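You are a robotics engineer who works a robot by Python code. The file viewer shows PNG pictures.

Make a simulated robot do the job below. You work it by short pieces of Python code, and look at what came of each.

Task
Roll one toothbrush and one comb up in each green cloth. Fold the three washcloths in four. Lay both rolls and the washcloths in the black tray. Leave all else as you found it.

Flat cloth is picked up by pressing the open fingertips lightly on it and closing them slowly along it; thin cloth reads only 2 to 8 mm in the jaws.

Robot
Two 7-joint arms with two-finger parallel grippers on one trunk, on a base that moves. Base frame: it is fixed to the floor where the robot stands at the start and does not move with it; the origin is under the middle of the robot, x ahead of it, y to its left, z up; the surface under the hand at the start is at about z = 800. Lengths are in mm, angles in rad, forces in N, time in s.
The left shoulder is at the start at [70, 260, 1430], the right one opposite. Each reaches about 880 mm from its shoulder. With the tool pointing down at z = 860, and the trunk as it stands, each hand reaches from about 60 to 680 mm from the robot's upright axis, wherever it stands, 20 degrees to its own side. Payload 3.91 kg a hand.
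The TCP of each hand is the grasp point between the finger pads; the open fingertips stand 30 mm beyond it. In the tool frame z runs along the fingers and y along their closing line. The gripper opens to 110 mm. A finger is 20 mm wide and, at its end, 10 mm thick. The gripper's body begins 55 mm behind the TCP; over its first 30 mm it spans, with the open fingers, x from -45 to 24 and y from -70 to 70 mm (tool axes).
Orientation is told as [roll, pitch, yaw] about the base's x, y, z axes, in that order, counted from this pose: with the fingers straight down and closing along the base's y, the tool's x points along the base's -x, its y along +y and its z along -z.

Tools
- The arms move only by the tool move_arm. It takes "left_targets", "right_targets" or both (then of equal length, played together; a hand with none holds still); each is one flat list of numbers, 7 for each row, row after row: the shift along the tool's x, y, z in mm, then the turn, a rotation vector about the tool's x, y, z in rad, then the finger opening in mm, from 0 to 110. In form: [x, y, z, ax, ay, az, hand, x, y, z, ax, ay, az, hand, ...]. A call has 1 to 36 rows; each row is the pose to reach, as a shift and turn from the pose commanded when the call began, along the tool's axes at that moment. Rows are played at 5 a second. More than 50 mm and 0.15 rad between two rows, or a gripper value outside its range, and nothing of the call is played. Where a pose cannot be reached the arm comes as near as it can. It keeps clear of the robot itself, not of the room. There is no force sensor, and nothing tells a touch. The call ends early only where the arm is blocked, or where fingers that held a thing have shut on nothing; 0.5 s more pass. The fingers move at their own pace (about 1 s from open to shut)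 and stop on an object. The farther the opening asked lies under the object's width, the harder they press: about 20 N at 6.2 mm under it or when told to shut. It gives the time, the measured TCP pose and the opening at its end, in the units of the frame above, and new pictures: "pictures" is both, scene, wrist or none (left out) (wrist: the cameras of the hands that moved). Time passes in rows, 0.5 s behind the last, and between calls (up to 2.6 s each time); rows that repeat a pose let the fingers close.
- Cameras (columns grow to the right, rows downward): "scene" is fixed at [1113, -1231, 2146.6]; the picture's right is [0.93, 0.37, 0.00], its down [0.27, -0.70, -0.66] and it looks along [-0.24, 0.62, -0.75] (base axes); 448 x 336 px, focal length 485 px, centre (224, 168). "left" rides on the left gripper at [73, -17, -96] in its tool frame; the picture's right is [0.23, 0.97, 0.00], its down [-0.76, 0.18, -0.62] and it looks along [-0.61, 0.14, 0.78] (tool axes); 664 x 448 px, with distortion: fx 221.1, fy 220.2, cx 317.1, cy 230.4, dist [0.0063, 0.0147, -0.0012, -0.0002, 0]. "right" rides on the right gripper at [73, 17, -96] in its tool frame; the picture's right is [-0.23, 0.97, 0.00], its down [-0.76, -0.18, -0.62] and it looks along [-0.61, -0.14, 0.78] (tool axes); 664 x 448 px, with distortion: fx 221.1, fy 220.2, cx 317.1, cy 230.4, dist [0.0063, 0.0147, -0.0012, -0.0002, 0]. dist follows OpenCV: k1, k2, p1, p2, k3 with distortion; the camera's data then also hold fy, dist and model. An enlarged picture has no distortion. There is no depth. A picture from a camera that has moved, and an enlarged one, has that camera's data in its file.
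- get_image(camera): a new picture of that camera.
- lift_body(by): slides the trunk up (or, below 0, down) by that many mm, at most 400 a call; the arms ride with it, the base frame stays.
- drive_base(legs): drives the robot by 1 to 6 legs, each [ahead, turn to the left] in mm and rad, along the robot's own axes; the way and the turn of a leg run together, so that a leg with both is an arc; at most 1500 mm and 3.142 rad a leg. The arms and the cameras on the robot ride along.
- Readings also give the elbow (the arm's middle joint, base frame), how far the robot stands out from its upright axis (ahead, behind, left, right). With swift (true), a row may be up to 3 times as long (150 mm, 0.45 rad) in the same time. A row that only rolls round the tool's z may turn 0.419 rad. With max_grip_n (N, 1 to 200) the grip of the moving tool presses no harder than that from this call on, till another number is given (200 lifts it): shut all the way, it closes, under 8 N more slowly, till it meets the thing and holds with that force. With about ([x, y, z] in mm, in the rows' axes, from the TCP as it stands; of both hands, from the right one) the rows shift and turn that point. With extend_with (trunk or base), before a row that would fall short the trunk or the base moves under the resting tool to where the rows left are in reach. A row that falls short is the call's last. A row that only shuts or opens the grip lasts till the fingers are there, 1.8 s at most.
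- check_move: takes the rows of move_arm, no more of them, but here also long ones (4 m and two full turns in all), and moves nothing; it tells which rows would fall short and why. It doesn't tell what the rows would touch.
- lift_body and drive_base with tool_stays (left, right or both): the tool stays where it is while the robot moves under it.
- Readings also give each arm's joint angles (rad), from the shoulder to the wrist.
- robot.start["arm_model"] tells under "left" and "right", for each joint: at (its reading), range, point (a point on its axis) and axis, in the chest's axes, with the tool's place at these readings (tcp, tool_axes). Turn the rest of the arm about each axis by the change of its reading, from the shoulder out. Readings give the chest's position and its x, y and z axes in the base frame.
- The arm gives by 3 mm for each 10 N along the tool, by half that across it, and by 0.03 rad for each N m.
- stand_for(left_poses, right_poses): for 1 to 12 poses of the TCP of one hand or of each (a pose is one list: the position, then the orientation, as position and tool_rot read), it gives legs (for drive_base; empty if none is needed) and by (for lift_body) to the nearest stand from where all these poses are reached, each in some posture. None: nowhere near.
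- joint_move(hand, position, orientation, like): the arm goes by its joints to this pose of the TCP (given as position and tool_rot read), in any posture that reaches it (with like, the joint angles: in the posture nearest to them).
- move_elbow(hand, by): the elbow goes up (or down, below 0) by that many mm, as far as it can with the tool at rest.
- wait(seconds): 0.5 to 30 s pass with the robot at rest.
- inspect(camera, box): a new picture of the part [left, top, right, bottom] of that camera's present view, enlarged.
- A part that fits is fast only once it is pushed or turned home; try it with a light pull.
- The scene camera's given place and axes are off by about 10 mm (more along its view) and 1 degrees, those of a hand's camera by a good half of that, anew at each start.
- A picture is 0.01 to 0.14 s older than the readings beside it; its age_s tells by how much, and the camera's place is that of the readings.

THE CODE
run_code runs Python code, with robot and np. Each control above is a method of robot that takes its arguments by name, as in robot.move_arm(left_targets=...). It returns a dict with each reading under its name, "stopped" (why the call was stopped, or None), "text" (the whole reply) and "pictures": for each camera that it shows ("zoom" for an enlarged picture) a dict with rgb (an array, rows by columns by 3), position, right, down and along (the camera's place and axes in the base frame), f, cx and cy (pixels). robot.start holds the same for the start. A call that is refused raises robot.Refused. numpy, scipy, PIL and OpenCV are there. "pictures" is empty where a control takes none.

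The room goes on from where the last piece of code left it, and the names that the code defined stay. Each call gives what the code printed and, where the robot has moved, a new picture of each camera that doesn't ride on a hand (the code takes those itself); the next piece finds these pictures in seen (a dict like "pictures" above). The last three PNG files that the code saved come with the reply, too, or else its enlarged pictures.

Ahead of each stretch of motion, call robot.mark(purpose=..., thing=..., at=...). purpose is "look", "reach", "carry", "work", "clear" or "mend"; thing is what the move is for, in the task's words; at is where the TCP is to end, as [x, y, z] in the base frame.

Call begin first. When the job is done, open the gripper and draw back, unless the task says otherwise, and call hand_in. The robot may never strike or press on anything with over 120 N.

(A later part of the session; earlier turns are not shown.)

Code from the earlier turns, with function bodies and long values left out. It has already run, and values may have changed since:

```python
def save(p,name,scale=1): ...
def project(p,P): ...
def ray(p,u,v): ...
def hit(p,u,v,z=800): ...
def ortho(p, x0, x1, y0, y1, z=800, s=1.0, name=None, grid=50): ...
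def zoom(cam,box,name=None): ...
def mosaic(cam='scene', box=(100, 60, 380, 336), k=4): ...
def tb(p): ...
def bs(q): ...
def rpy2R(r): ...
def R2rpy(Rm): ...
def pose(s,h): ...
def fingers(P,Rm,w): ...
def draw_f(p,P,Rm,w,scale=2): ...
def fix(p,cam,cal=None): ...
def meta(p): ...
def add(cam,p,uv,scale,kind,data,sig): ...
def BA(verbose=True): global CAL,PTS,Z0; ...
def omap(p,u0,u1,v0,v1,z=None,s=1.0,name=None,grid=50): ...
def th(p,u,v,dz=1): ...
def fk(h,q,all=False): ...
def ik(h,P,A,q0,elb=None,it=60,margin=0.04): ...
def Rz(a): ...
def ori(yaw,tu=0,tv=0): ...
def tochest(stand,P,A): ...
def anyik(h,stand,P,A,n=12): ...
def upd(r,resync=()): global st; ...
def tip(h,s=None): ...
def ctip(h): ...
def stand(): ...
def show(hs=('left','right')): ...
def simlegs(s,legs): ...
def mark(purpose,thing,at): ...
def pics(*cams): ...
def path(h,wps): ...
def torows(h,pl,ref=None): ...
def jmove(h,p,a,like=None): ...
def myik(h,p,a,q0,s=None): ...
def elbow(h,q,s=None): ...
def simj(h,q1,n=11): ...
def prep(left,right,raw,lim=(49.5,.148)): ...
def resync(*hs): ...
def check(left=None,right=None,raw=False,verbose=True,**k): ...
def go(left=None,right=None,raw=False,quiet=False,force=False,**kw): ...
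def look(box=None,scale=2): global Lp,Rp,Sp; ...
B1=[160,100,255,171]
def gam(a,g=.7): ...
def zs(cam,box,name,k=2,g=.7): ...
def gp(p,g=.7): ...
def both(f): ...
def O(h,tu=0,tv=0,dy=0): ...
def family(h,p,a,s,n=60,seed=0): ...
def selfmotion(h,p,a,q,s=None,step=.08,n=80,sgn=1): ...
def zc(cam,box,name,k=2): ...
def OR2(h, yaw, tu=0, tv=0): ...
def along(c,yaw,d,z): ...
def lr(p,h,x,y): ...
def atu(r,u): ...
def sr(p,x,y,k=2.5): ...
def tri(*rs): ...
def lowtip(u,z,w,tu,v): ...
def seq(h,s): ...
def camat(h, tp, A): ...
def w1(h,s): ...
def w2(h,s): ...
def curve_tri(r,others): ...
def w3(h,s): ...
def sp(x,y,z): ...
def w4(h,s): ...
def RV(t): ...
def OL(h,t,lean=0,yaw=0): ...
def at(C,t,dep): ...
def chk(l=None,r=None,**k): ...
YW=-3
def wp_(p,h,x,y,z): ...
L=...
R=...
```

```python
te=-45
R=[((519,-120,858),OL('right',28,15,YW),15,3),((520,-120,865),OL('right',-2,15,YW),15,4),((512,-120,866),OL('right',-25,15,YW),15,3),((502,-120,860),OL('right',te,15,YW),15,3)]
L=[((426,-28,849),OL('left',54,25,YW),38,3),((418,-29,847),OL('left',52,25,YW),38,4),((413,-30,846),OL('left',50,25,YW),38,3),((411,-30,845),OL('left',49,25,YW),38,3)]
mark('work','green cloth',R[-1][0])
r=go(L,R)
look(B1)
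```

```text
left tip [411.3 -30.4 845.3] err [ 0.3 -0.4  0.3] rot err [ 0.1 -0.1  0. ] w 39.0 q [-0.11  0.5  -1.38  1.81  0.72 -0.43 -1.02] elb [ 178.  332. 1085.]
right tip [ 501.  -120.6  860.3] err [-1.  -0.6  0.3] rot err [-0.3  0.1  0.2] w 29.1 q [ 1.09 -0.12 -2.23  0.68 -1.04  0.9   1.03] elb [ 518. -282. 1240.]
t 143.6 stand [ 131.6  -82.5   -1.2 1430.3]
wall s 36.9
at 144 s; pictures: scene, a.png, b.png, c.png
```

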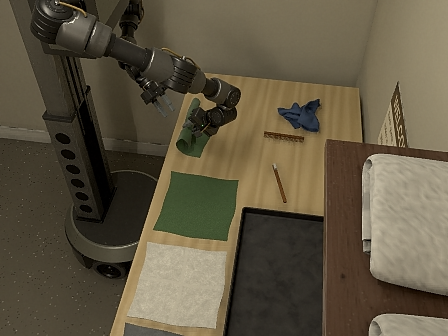

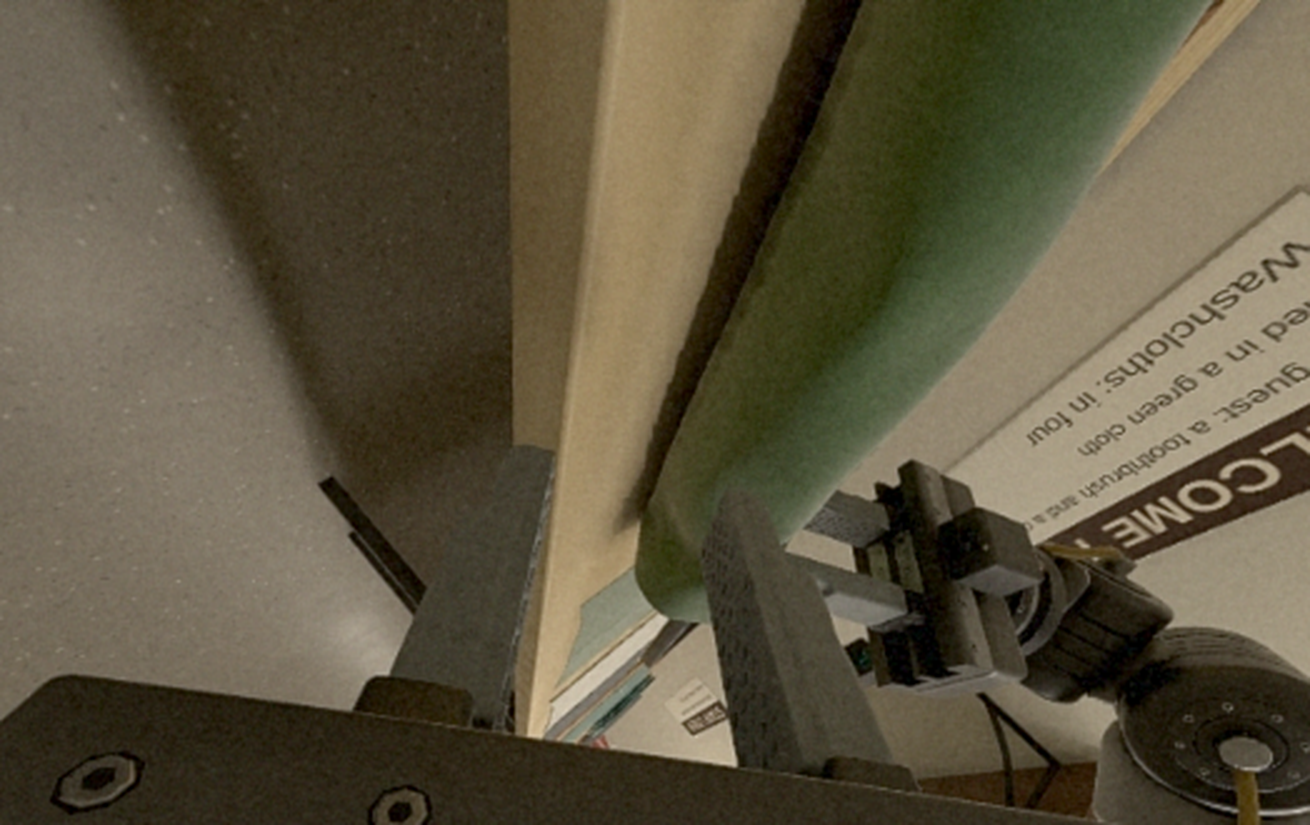

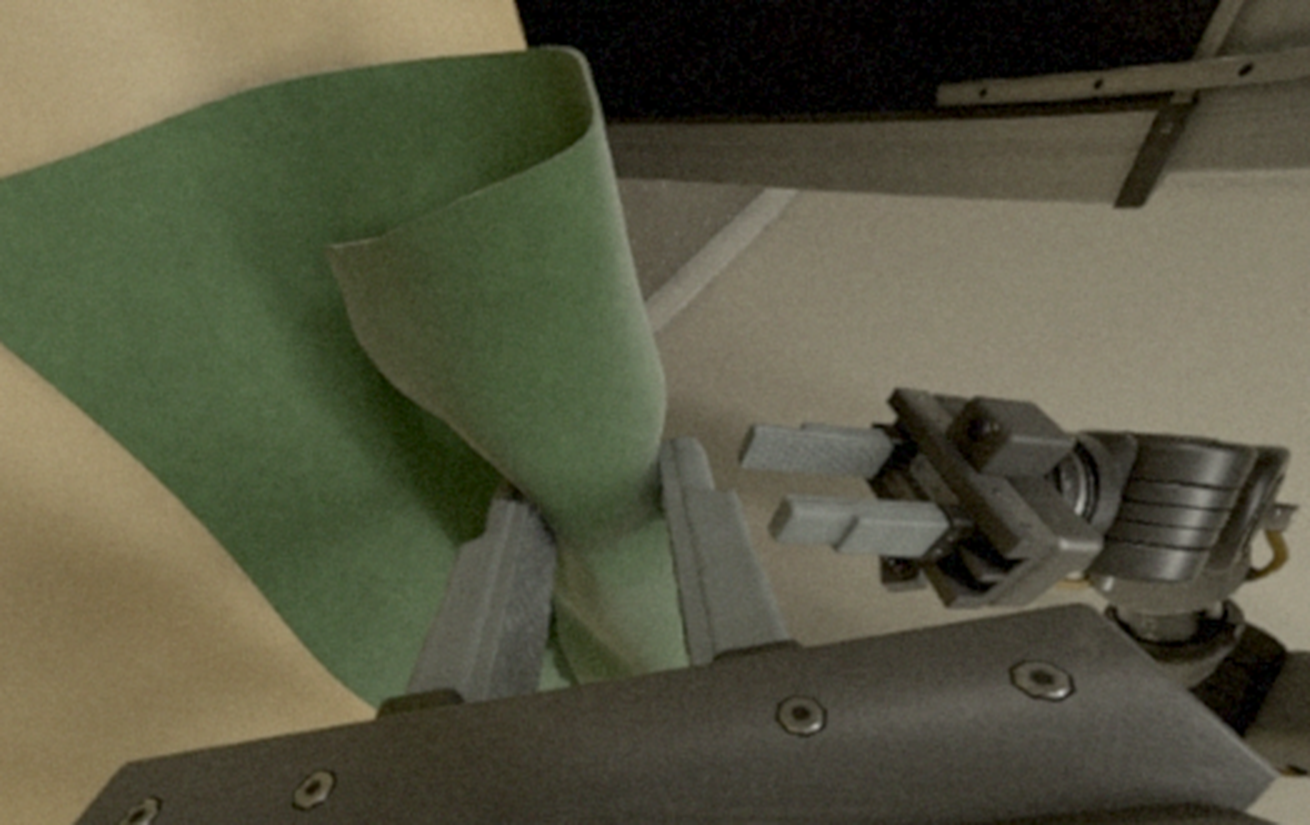

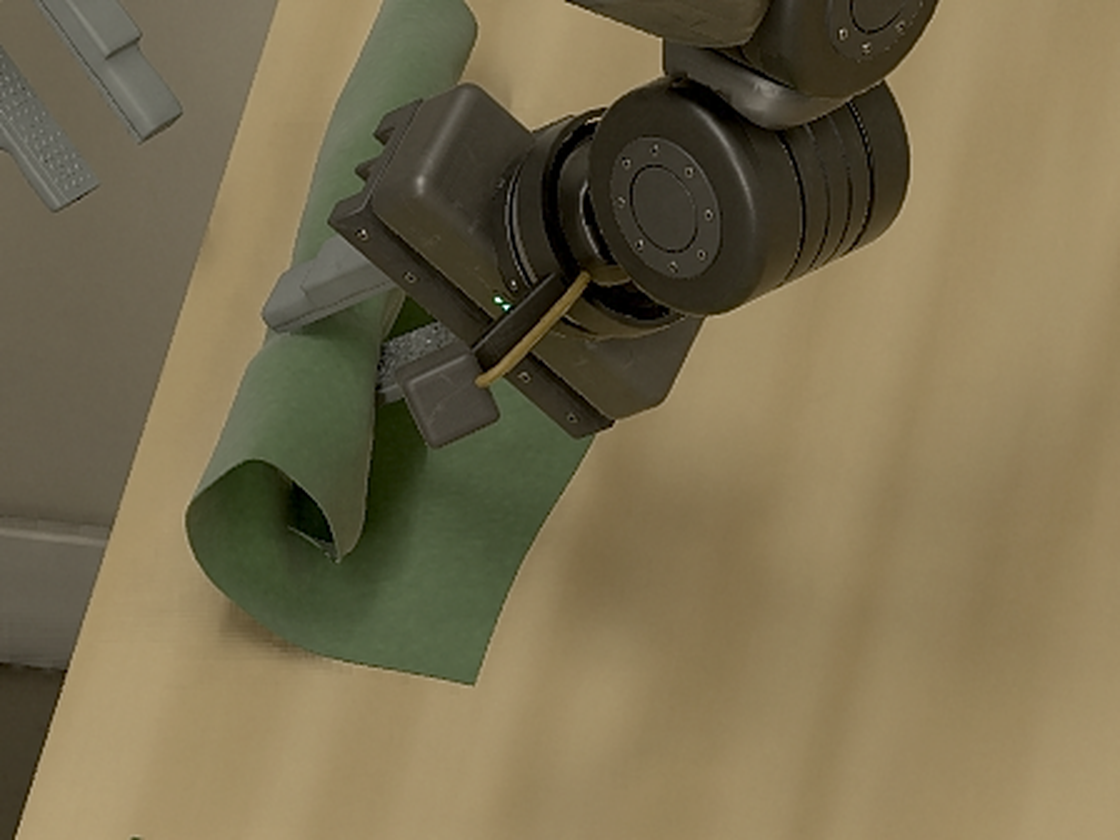

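```python
R=[((505,-120,842),OL('right',-45,15,YW),15,2),((505,-120,824),OL('right',-42,15,YW),15,2),((492,-120,818),OL('right',-36,15,YW),15,2),((474,-120,816),OL('right',-30,15,YW),15,2)]
mark('work','green cloth',R[-1][0])
r=go(None,R)
look([140,90,235,161])
```

```text
right tip [ 472.5 -120.   816.8] err [-1.5  0.   0.8] rot err [-0.2 -0.2  0.1] w 29.1 q [ 1.    0.1  -1.95  1.12 -0.95  0.25  1.12] elb [ 509. -359. 1216.]
t 145.8 stand [ 131.3  -82.    -1.2 1430.2]
wall s 11.5
at 146 s; pictures: scene, a.png, b.png, c.png
```

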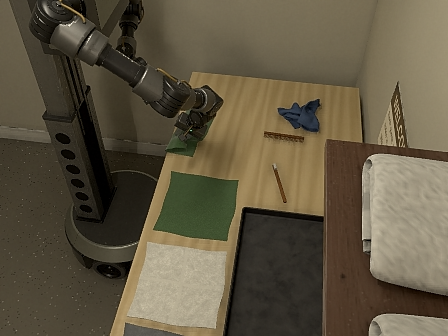

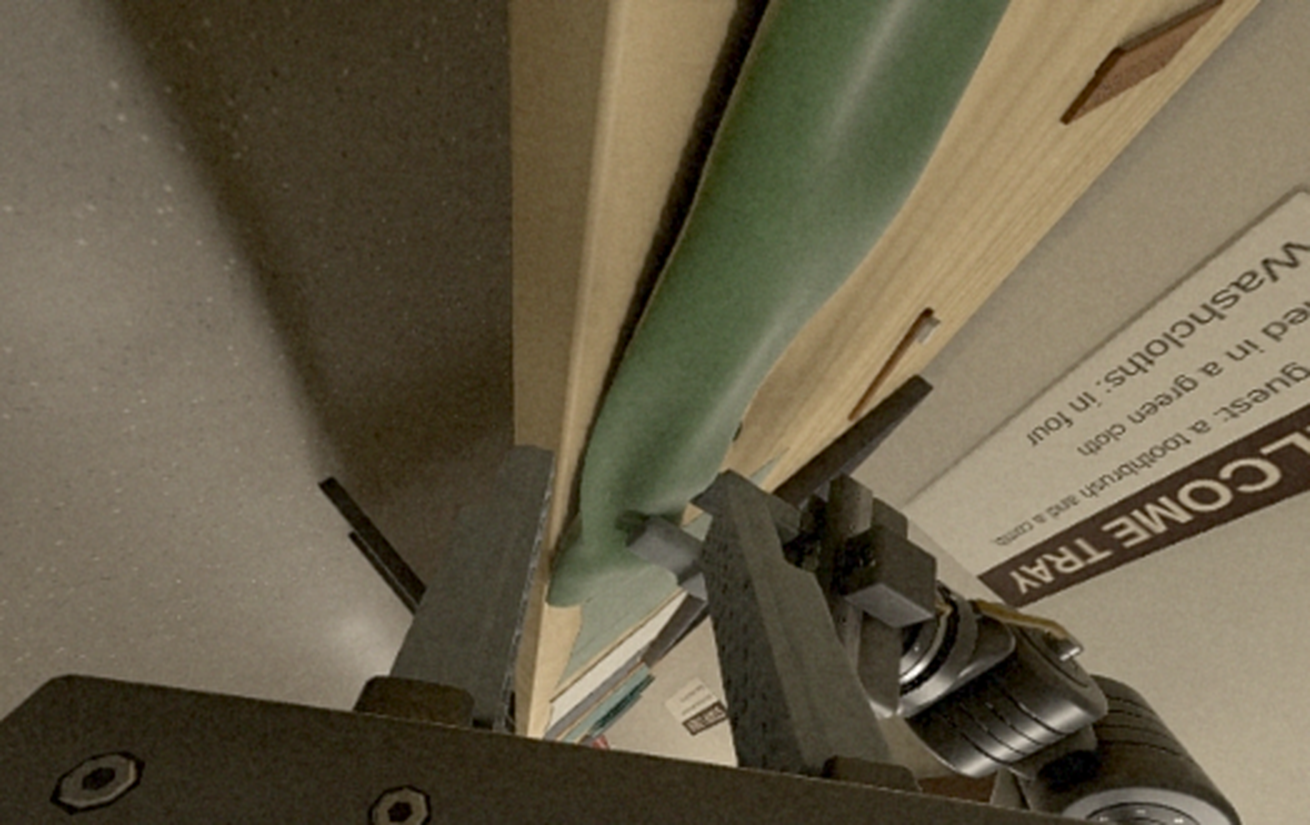

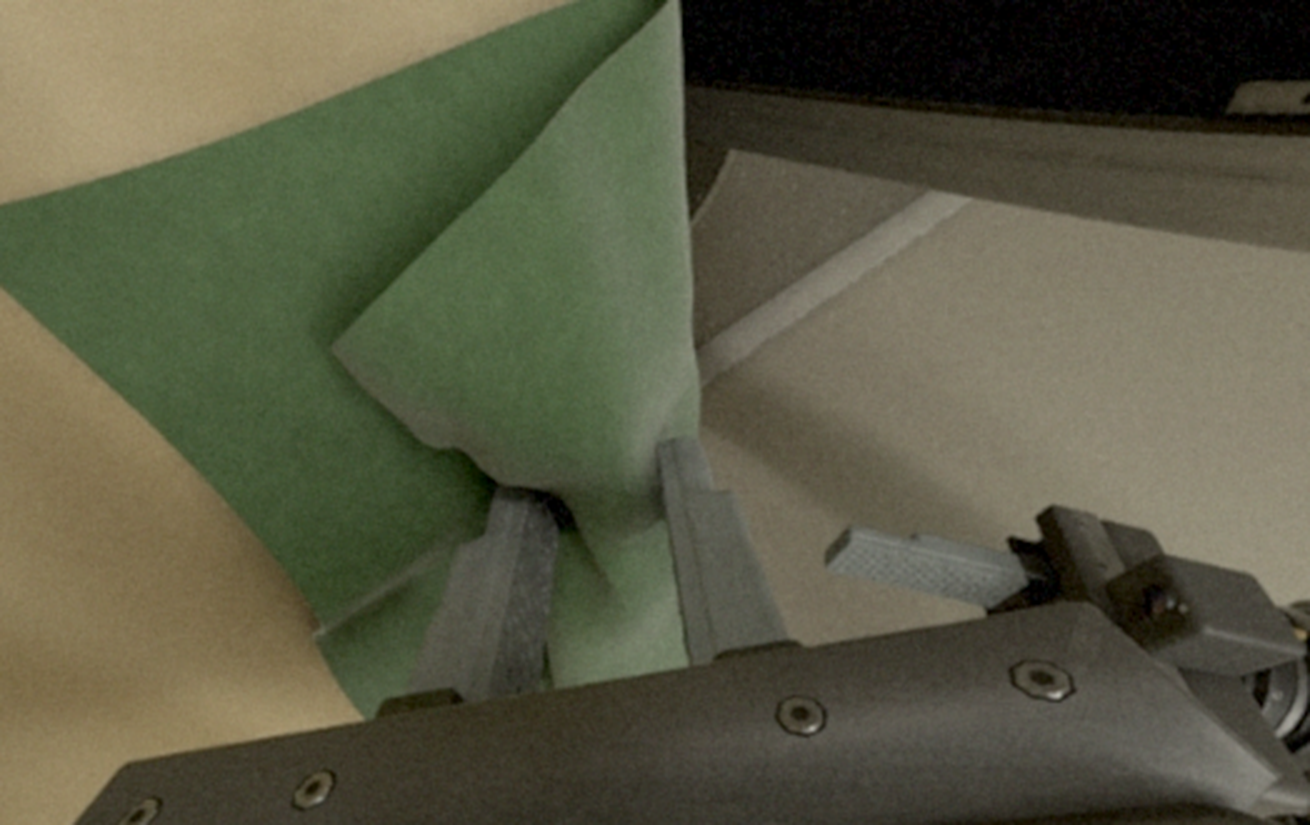

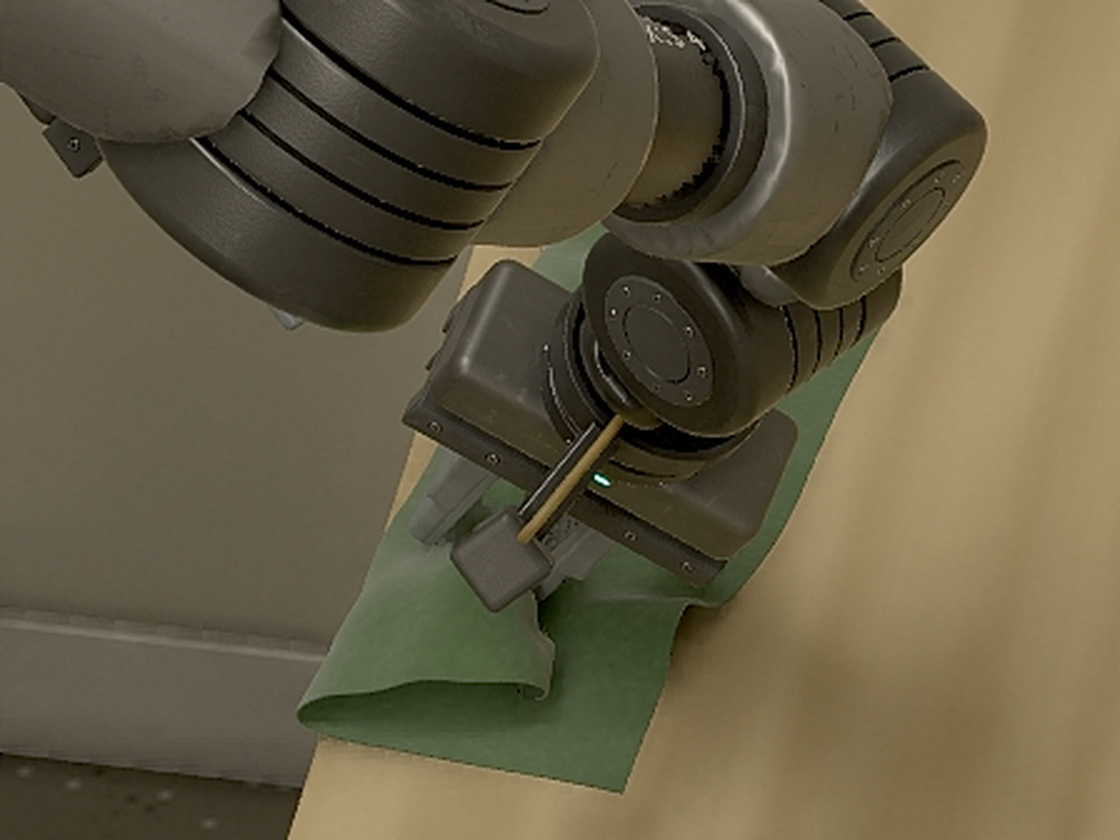

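```python
for p in [(1005,5),(930,150),(870,250),(790,340),(745,410),(720,465)]:
    o,d=lr(Lp,'left',*p); print('top',[ (o+d*(u-o[0])/d[0]).round(0) for u in (470,485)])
for p in [(770,5),(715,150),(660,280),(610,400),(583,480)]:
    print('bot',wp_(Lp,'left',*p,803),wp_(Lp,'left',*p,808))
for p in [(680,10),(690,300),(700,410),(685,640)]:
    print('Rrear',wp_(Rp,'right',*p,812),wp_(Rp,'right',*p,822))
for p in [(624,792),(720,605),(785,520),(875,340)]: print('tail',sp(*p,801))
for p in [(298,716),(365,580),(420,490),(545,260)]: print('rear',sp(*p,810))
zs('right',[230,150,380,300],'a.png',1,0.6)
zs('scene',[165,95,225,165],'b.png',1,0.6)
```

```text
top [array([470.,  51., 841.]), array([485.,  47., 837.])]
top [array([470.,  34., 843.]), array([485.,  27., 839.])]
top [array([470.,  15., 844.]), array([485.,   7., 839.])]
top [array([470., -13., 838.]), array([485., -25., 833.])]
top [array([470., -41., 836.]), array([485., -57., 831.])]
top [array([470., -68., 838.]), array([485., -87., 833.])]
bot [468.5  37.1 803. ] [460.7  40.1 808. ]
bot [464.3  14.7 803. ] [456.8  19.2 808. ]
bot [456.4 -14.  803. ] [449.5  -7.7 808. ]
bot [446.4 -53.2 803. ] [440.1 -44.4 808. ]
bot [440.5 -93.9 803. ] [434.6 -82.4 808. ]
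Rrear [ 427.9 -194.3  812. ] [ 435.2 -196.6  822. ]
Rrear [ 434.7 -148.9  812. ] [ 441.3 -155.7  822. ]
Rrear [ 437.2 -118.9  812. ] [ 443.6 -128.5  822. ]
Rrear [463.8 -17.4 812. ] [467.7 -36.8 822. ]
tail [ 536.8 -210.4  801. ]
tail [ 552.7 -121.4  801. ]
tail [567.4 -78.  801. ]
tail [583.5  15.7 801. ]
rear [ 427.7 -201.3  810. ]
rear [ 435.8 -136.6  810. ]
rear [444.9 -91.5 810. ]
rear [464.   29.3 810. ]
at 146 s; pictures: a.png, b.png
```

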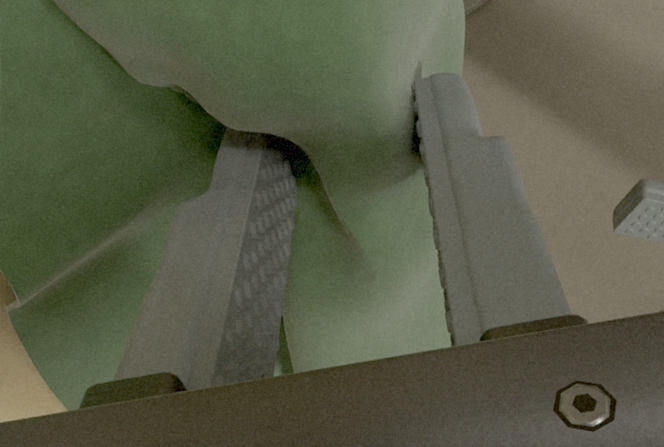

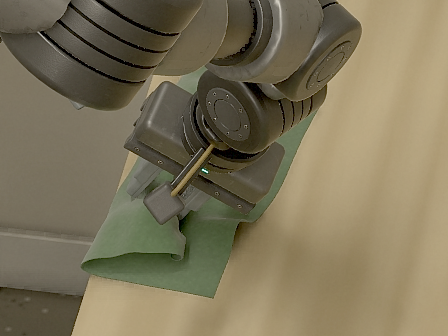

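```python
R=[((468,-120,817.5),OL('right',-29,15,YW),15,1),((450,-120,816.5),OL('right',-27,15,YW),15,2),((437,-120,816),OL('right',-26,15,YW),15,2)]
AL2=OL('left',62,25,YW)
L=[((403,-32,838),OL('left',53,25,YW),52,1),((400,-35,826),OL('left',59,25,YW),68,2),(lowtip(392,786,72,62,-36),AL2,72,2)]
mark('work','green cloth',R[-1][0])
r=go(L,R)
look([140,90,235,161])
```

```text
left tip [409.3 -35.6 817.9] err [0.4 0.4 0.1] rot err [ 0.2 -0.1 -0.1] w 71.8 q [-0.15  0.4  -1.4   1.52  0.83 -0.07 -1.04] elb [ 161.  297. 1073.]
right tip [ 435.6 -119.9  816.3] err [-1.4  0.1  0.3] rot err [-0.1  0.2  0. ] w 29.1 q [ 0.96  0.18 -1.93  1.34 -0.91  0.04  1.2 ] elb [ 499. -387. 1206.]
t 147.6 stand [ 131.5  -81.7   -1.2 1430.3]
wall s 10.5
at 148 s; pictures: scene, a.png, b.png, c.png
```

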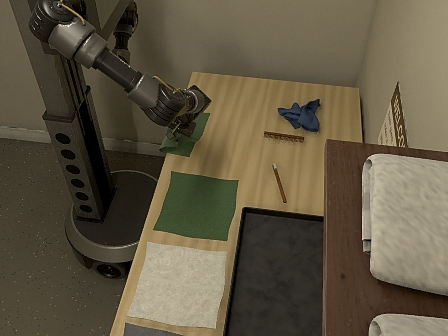

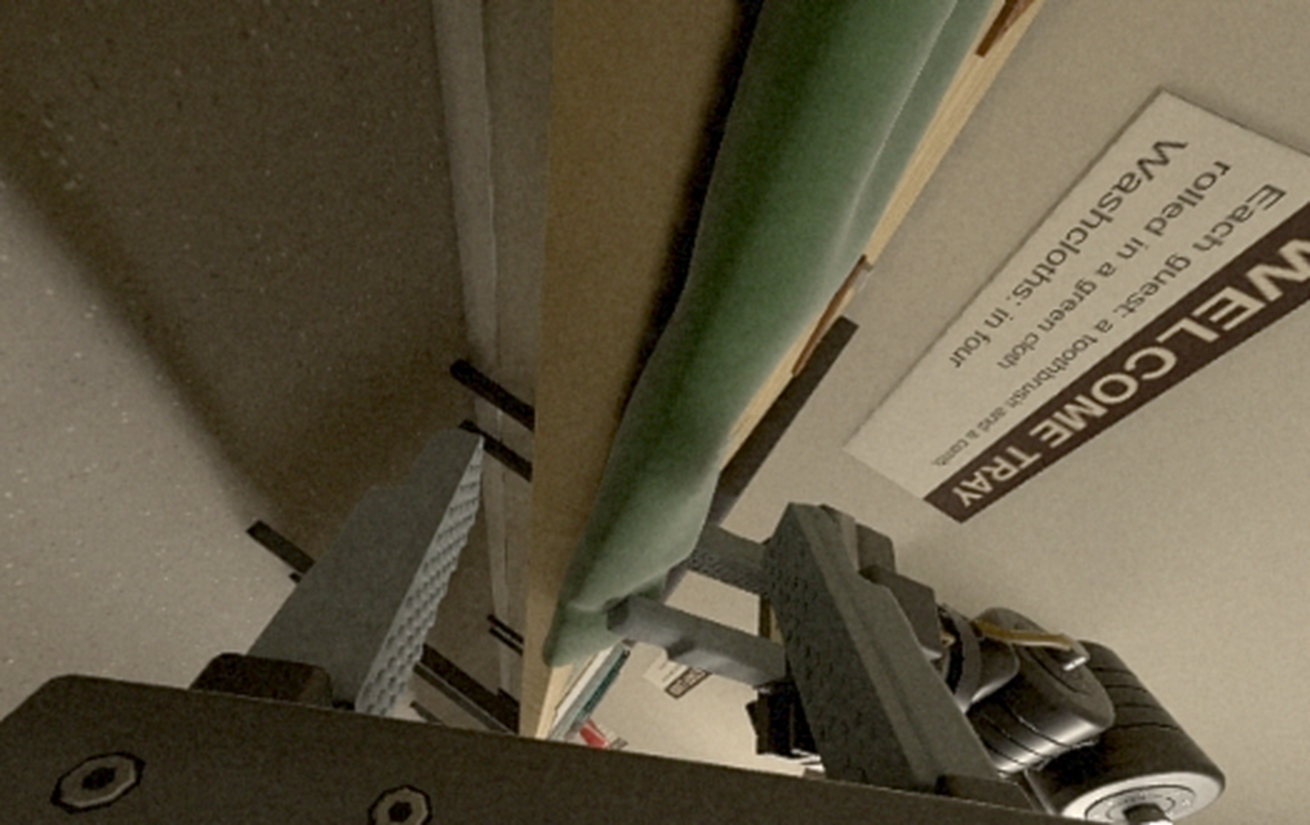

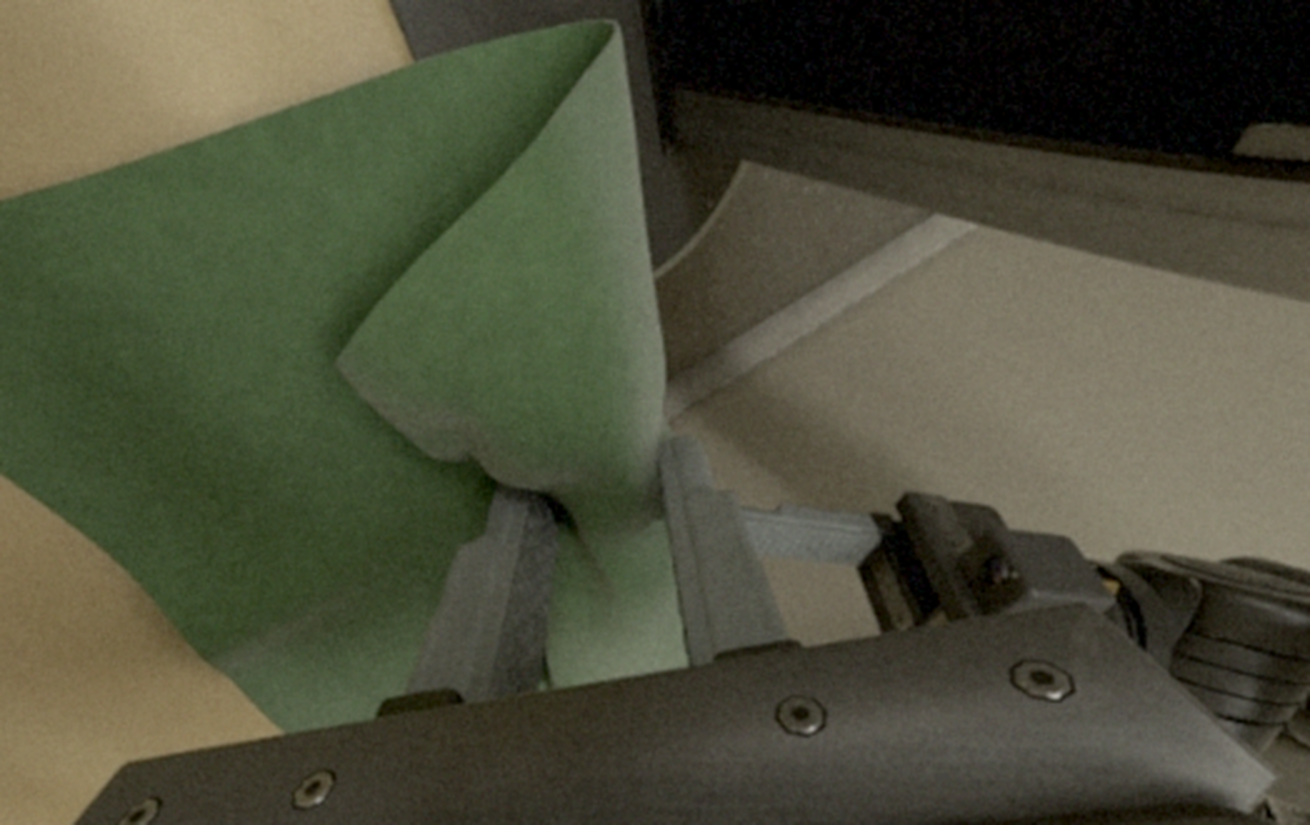

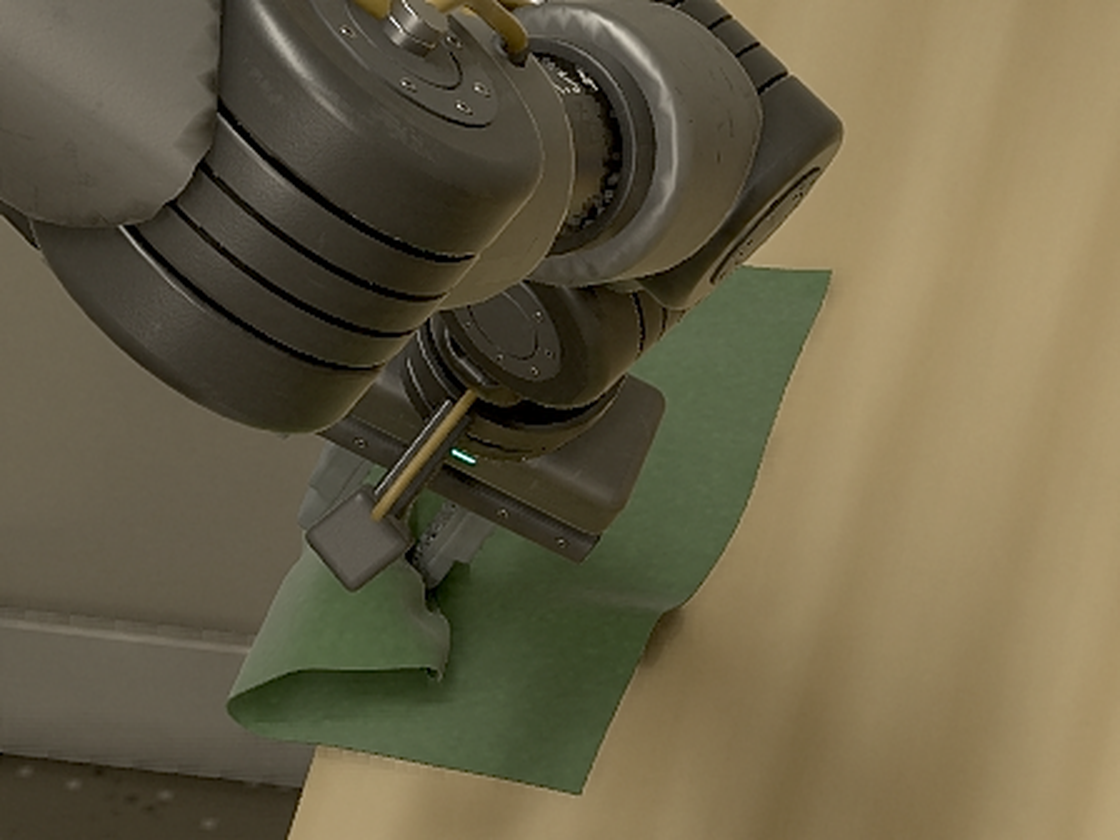

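```python
def atv(r,v): o,d=r; return (o+d*(v-o[1])/d[1]).round(1)
for p in [(950,5),(880,150),(820,290),(760,390),(720,470),(700,550)]:
    o,d=lr(Lp,'left',*p); print('top',[ (o+d*(u-o[0])/d[0]).round(0) for u in (430,445,460)])
for p in [(765,5),(715,150),(690,280),(640,380),(595,510),(560,610)]:
    o,d=lr(Lp,'left',*p); print('bot',[ (o+d*(u-o[0])/d[0]).round(0) for u in (415,425,434)])
for p in [(620,25),(650,250),(665,400),(680,560),(688,660)]:
    print('Rrear',wp_(Rp,'right',*p,812),wp_(Rp,'right',*p,822))
for p in [(550,560),(550,690)]:
    print('Rfront',wp_(Rp,'right',*p,805),wp_(Rp,'right',*p,815))
for p in [(581,793),(680,605),(740,520),(831,270)]: print('tail',sp(*p,801))
for p in [(228,705),(300,565)]: print('rear',sp(*p,810))
zs('left',[200,20,480,260],'a.png',2,0.6)
```

```text
top [array([430.,  53., 825.]), array([445.,  49., 823.]), array([460.,  45., 821.])]
top [array([430.,  40., 826.]), array([445.,  34., 824.]), array([460.,  27., 822.])]
top [array([430.,  21., 828.]), array([445.,  11., 827.]), array([460.,   1., 825.])]
top [array([430.,  -3., 828.]), array([445., -17., 826.]), array([460., -30., 825.])]
top [array([430., -30., 829.]), array([445., -49., 828.]), array([460., -67., 826.])]
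top [array([430., -67., 836.]), array([445., -91., 836.]), array([ 460., -115.,  836.])]
bot [array([415.,  52., 810.]), array([425.,  48., 806.]), array([434.,  45., 803.])]
bot [array([415.,  38., 809.]), array([425.,  33., 806.]), array([434.,  28., 802.])]
bot [array([415.,  21., 811.]), array([425.,  14., 808.]), array([434.,   7., 805.])]
bot [array([415.,  -3., 808.]), array([425., -14., 804.]), array([434., -24., 800.])]
bot [array([415., -56., 806.]), array([425., -75., 801.]), array([434., -91., 797.])]
bot [array([ 415., -148.,  801.]), array([ 425., -178.,  796.]), array([ 434., -205.,  792.])]
Rrear [ 403.8 -196.9  812. ] [ 409.1 -198.9  822. ]
Rrear [ 406.5 -164.9  812. ] [ 411.6 -170.   822. ]
Rrear [ 411.  -130.4  812. ] [ 415.7 -138.7  822. ]
Rrear [419.5 -68.8 812. ] [423.3 -82.9 822. ]
Rrear [429.2  -3.4 812. ] [432.1 -23.7 822. ]
Rfront [456.3 -96.2 805. ] [ 456.7 -107.   815. ]
Rfront [482.5 -34.8 805. ] [480.5 -51.1 815. ]
tail [ 523.2 -213.   801. ]
tail [ 539.5 -123.4  801. ]
tail [552.3 -80.3 801. ]
tail [562.4  49.4 801. ]
rear [ 404.1 -199.9  810. ]
rear [ 412.9 -132.9  810. ]
at 148 s; pictures: a.png
```

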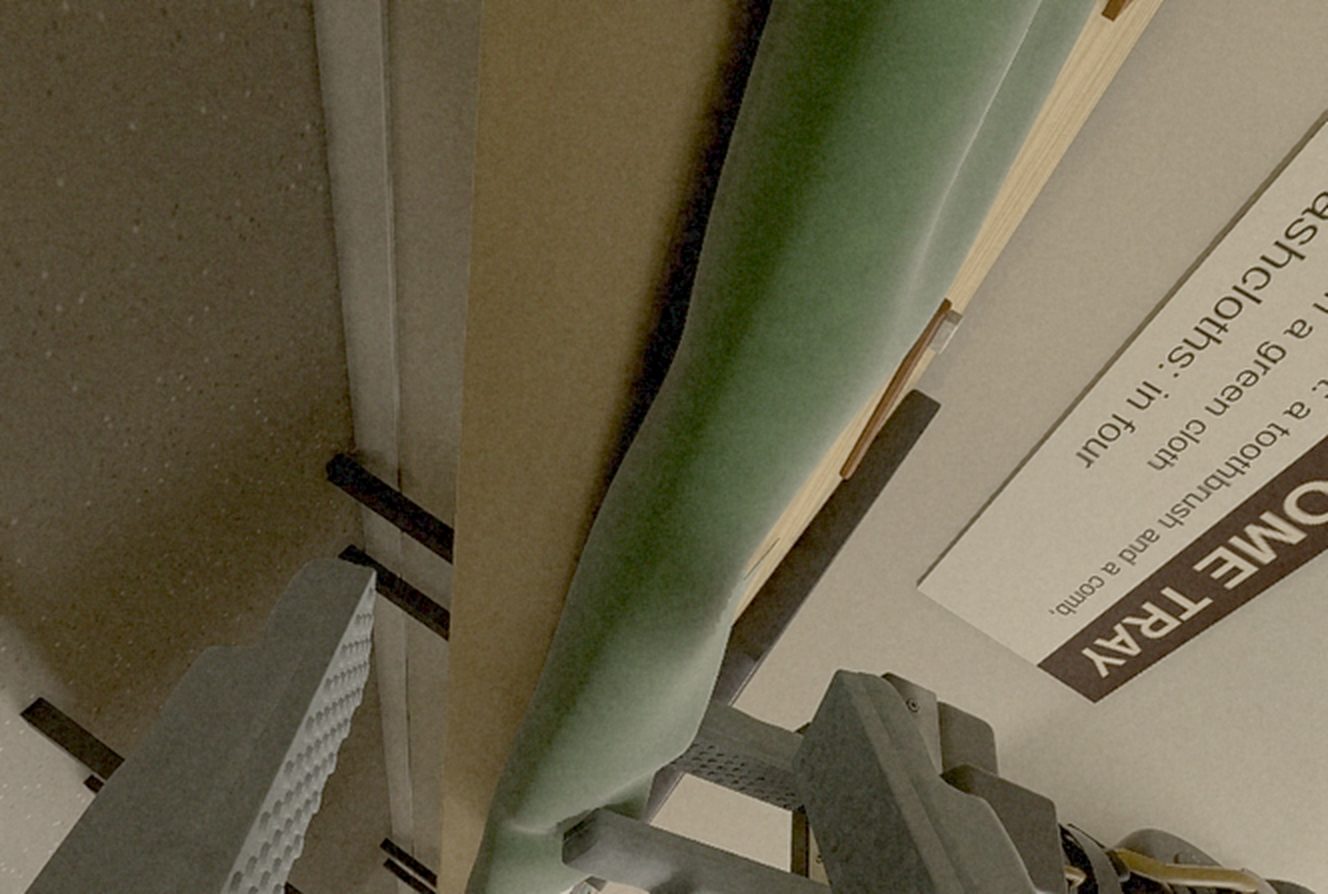

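```python
R=[((428,-120,816),OL('right',-26,15,0),15,1),((416,-120,815),OL('right',-26,15,2),15,1),((409,-120,814.5),OL('right',-26,15,3),15,1),((409,-120,814.5),OL('right',-26,15,3),15,2)]
AL2=OL('left',64,25,-1)
L=[(lowtip(398,783,68,63,-37),OL('left',63,25,-2),68,1),(lowtip(410,781,62,64,-38),AL2,62,1),(lowtip(422,781,56,64,-39),AL2,56,1),(lowtip(429,787,46,64,-40),AL2,46,2)]
mark('reach','green cloth',L[-1][0])
r=go(L,R)
look([130,90,225,161])
```

```text
left tip [439.3 -40.  807.5] err [ 0.3  0.  -0.2] rot err [-0.1  0.  -0.1] w 46.0 q [-0.12  0.34 -1.36  1.41  0.82 -0.03 -1.  ] elb [ 173.  276. 1065.]
right tip [ 408.  -120.4  815. ] err [-1.  -0.4  0.5] rot err [-0.   0.   0.1] w 29.1 q [ 0.96  0.16 -1.96  1.39 -0.93  0.    1.17] elb [ 497. -382. 1202.]
t 148.8 stand [ 131.5  -81.8   -1.2 1430.3]
wall s 7.5
at 149 s; pictures: scene, a.png, b.png, c.png
```

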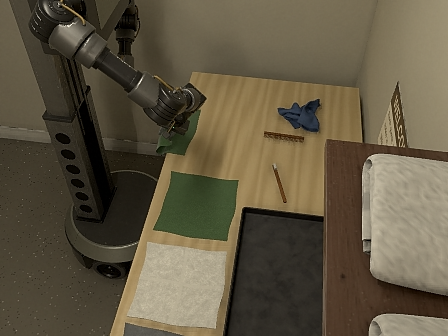

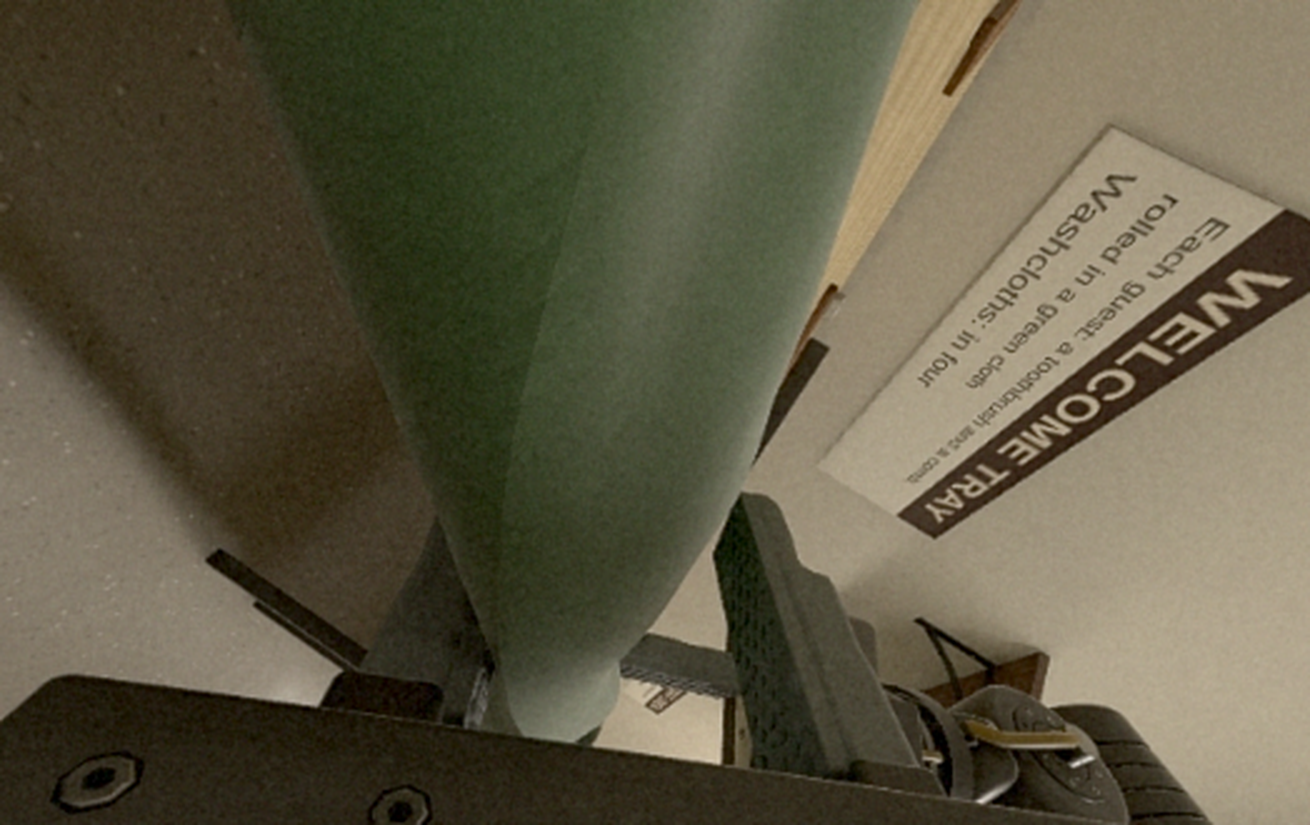

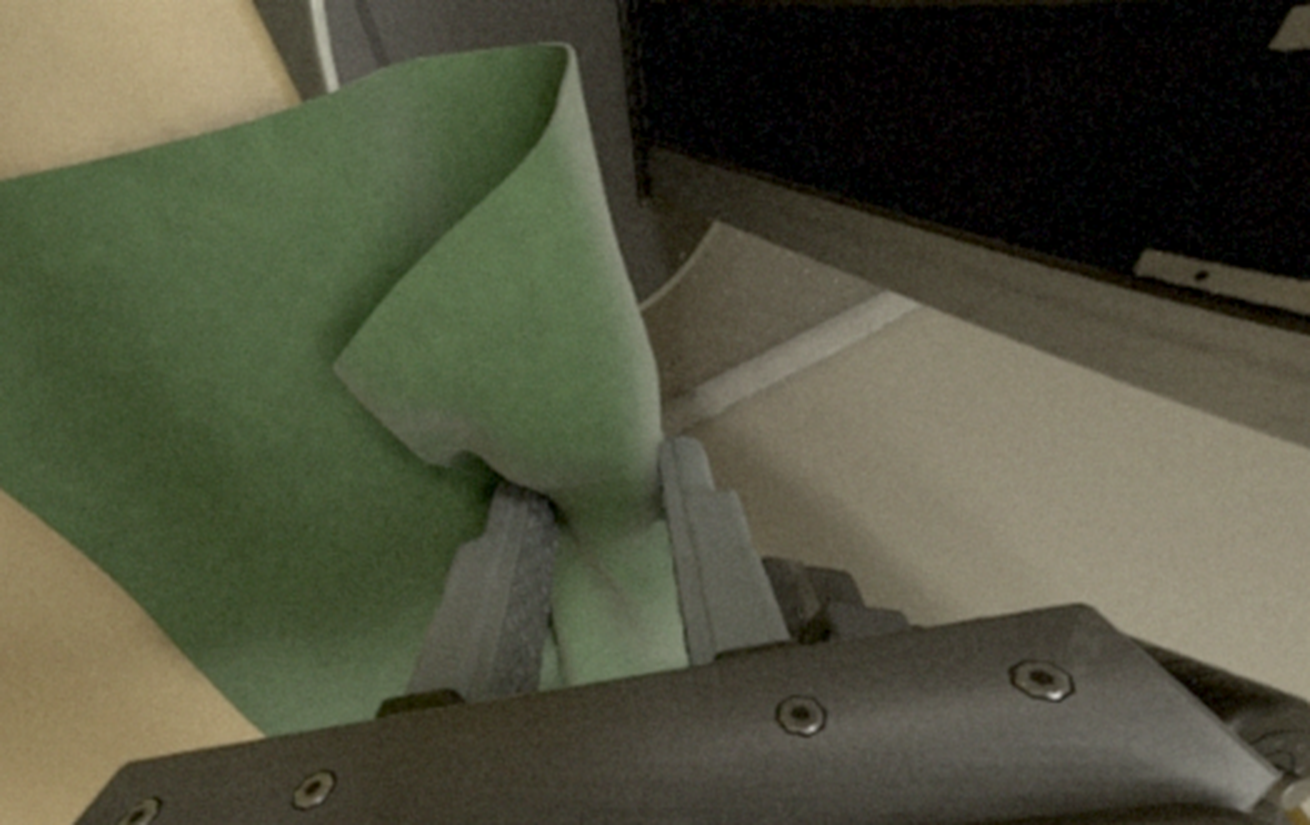

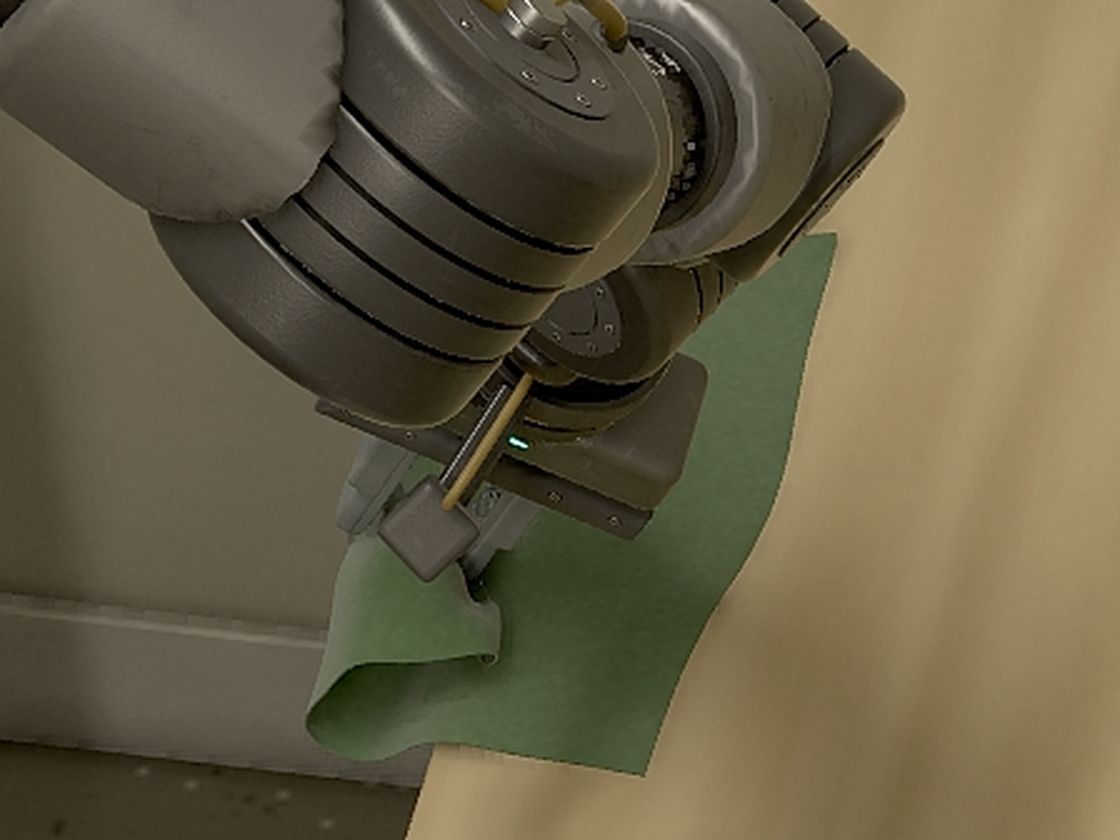

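```python
v=-40
Pf=lowtip(430,797,18,64,v)
L=[(lowtip(429.5,791,39,64,v),AL2,39,1),(lowtip(429.5,794,32,64,v),AL2,32,1),(lowtip(429.5,796,26,64,v),AL2,26,1),(Pf,AL2,20,1),(Pf,AL2,14,1),(Pf,AL2,5,1)]
r=go(L,None,max_grip_n=14)
look([130,90,225,161]); show()
```

```text
left tip [432.9 -39.7 805.2] err [-1.   0.3  0.1] rot err [ 0.1  0.1 -0.1] w 16.9 q [-0.13  0.34 -1.36  1.4   0.83 -0.02 -1.  ] elb [ 169.  275. 1066.]
t 150.9 stand [ 131.1  -81.9   -1.2 1430.2]
wall s 12.6
left tip [432.9 -39.7 805.2] err [-1.   0.3  0.1] rot err [ 0.1  0.1 -0.1] w 16.9 q [-0.13  0.34 -1.36  1.4   0.83 -0.02 -1.  ] elb [ 169.  275. 1066.]
right tip [ 407.3 -120.5  815. ] err [-1.7 -0.5  0.5] rot err [0.1 0.2 0.2] w 29.4 q [ 0.96  0.16 -1.96  1.39 -0.93  0.01  1.16] elb [ 497. -382. 1202.]
t 150.9 stand [ 131.1  -81.9   -1.2 1430.2]
at 154 s; pictures: scene, a.png, b.png, c.png
```

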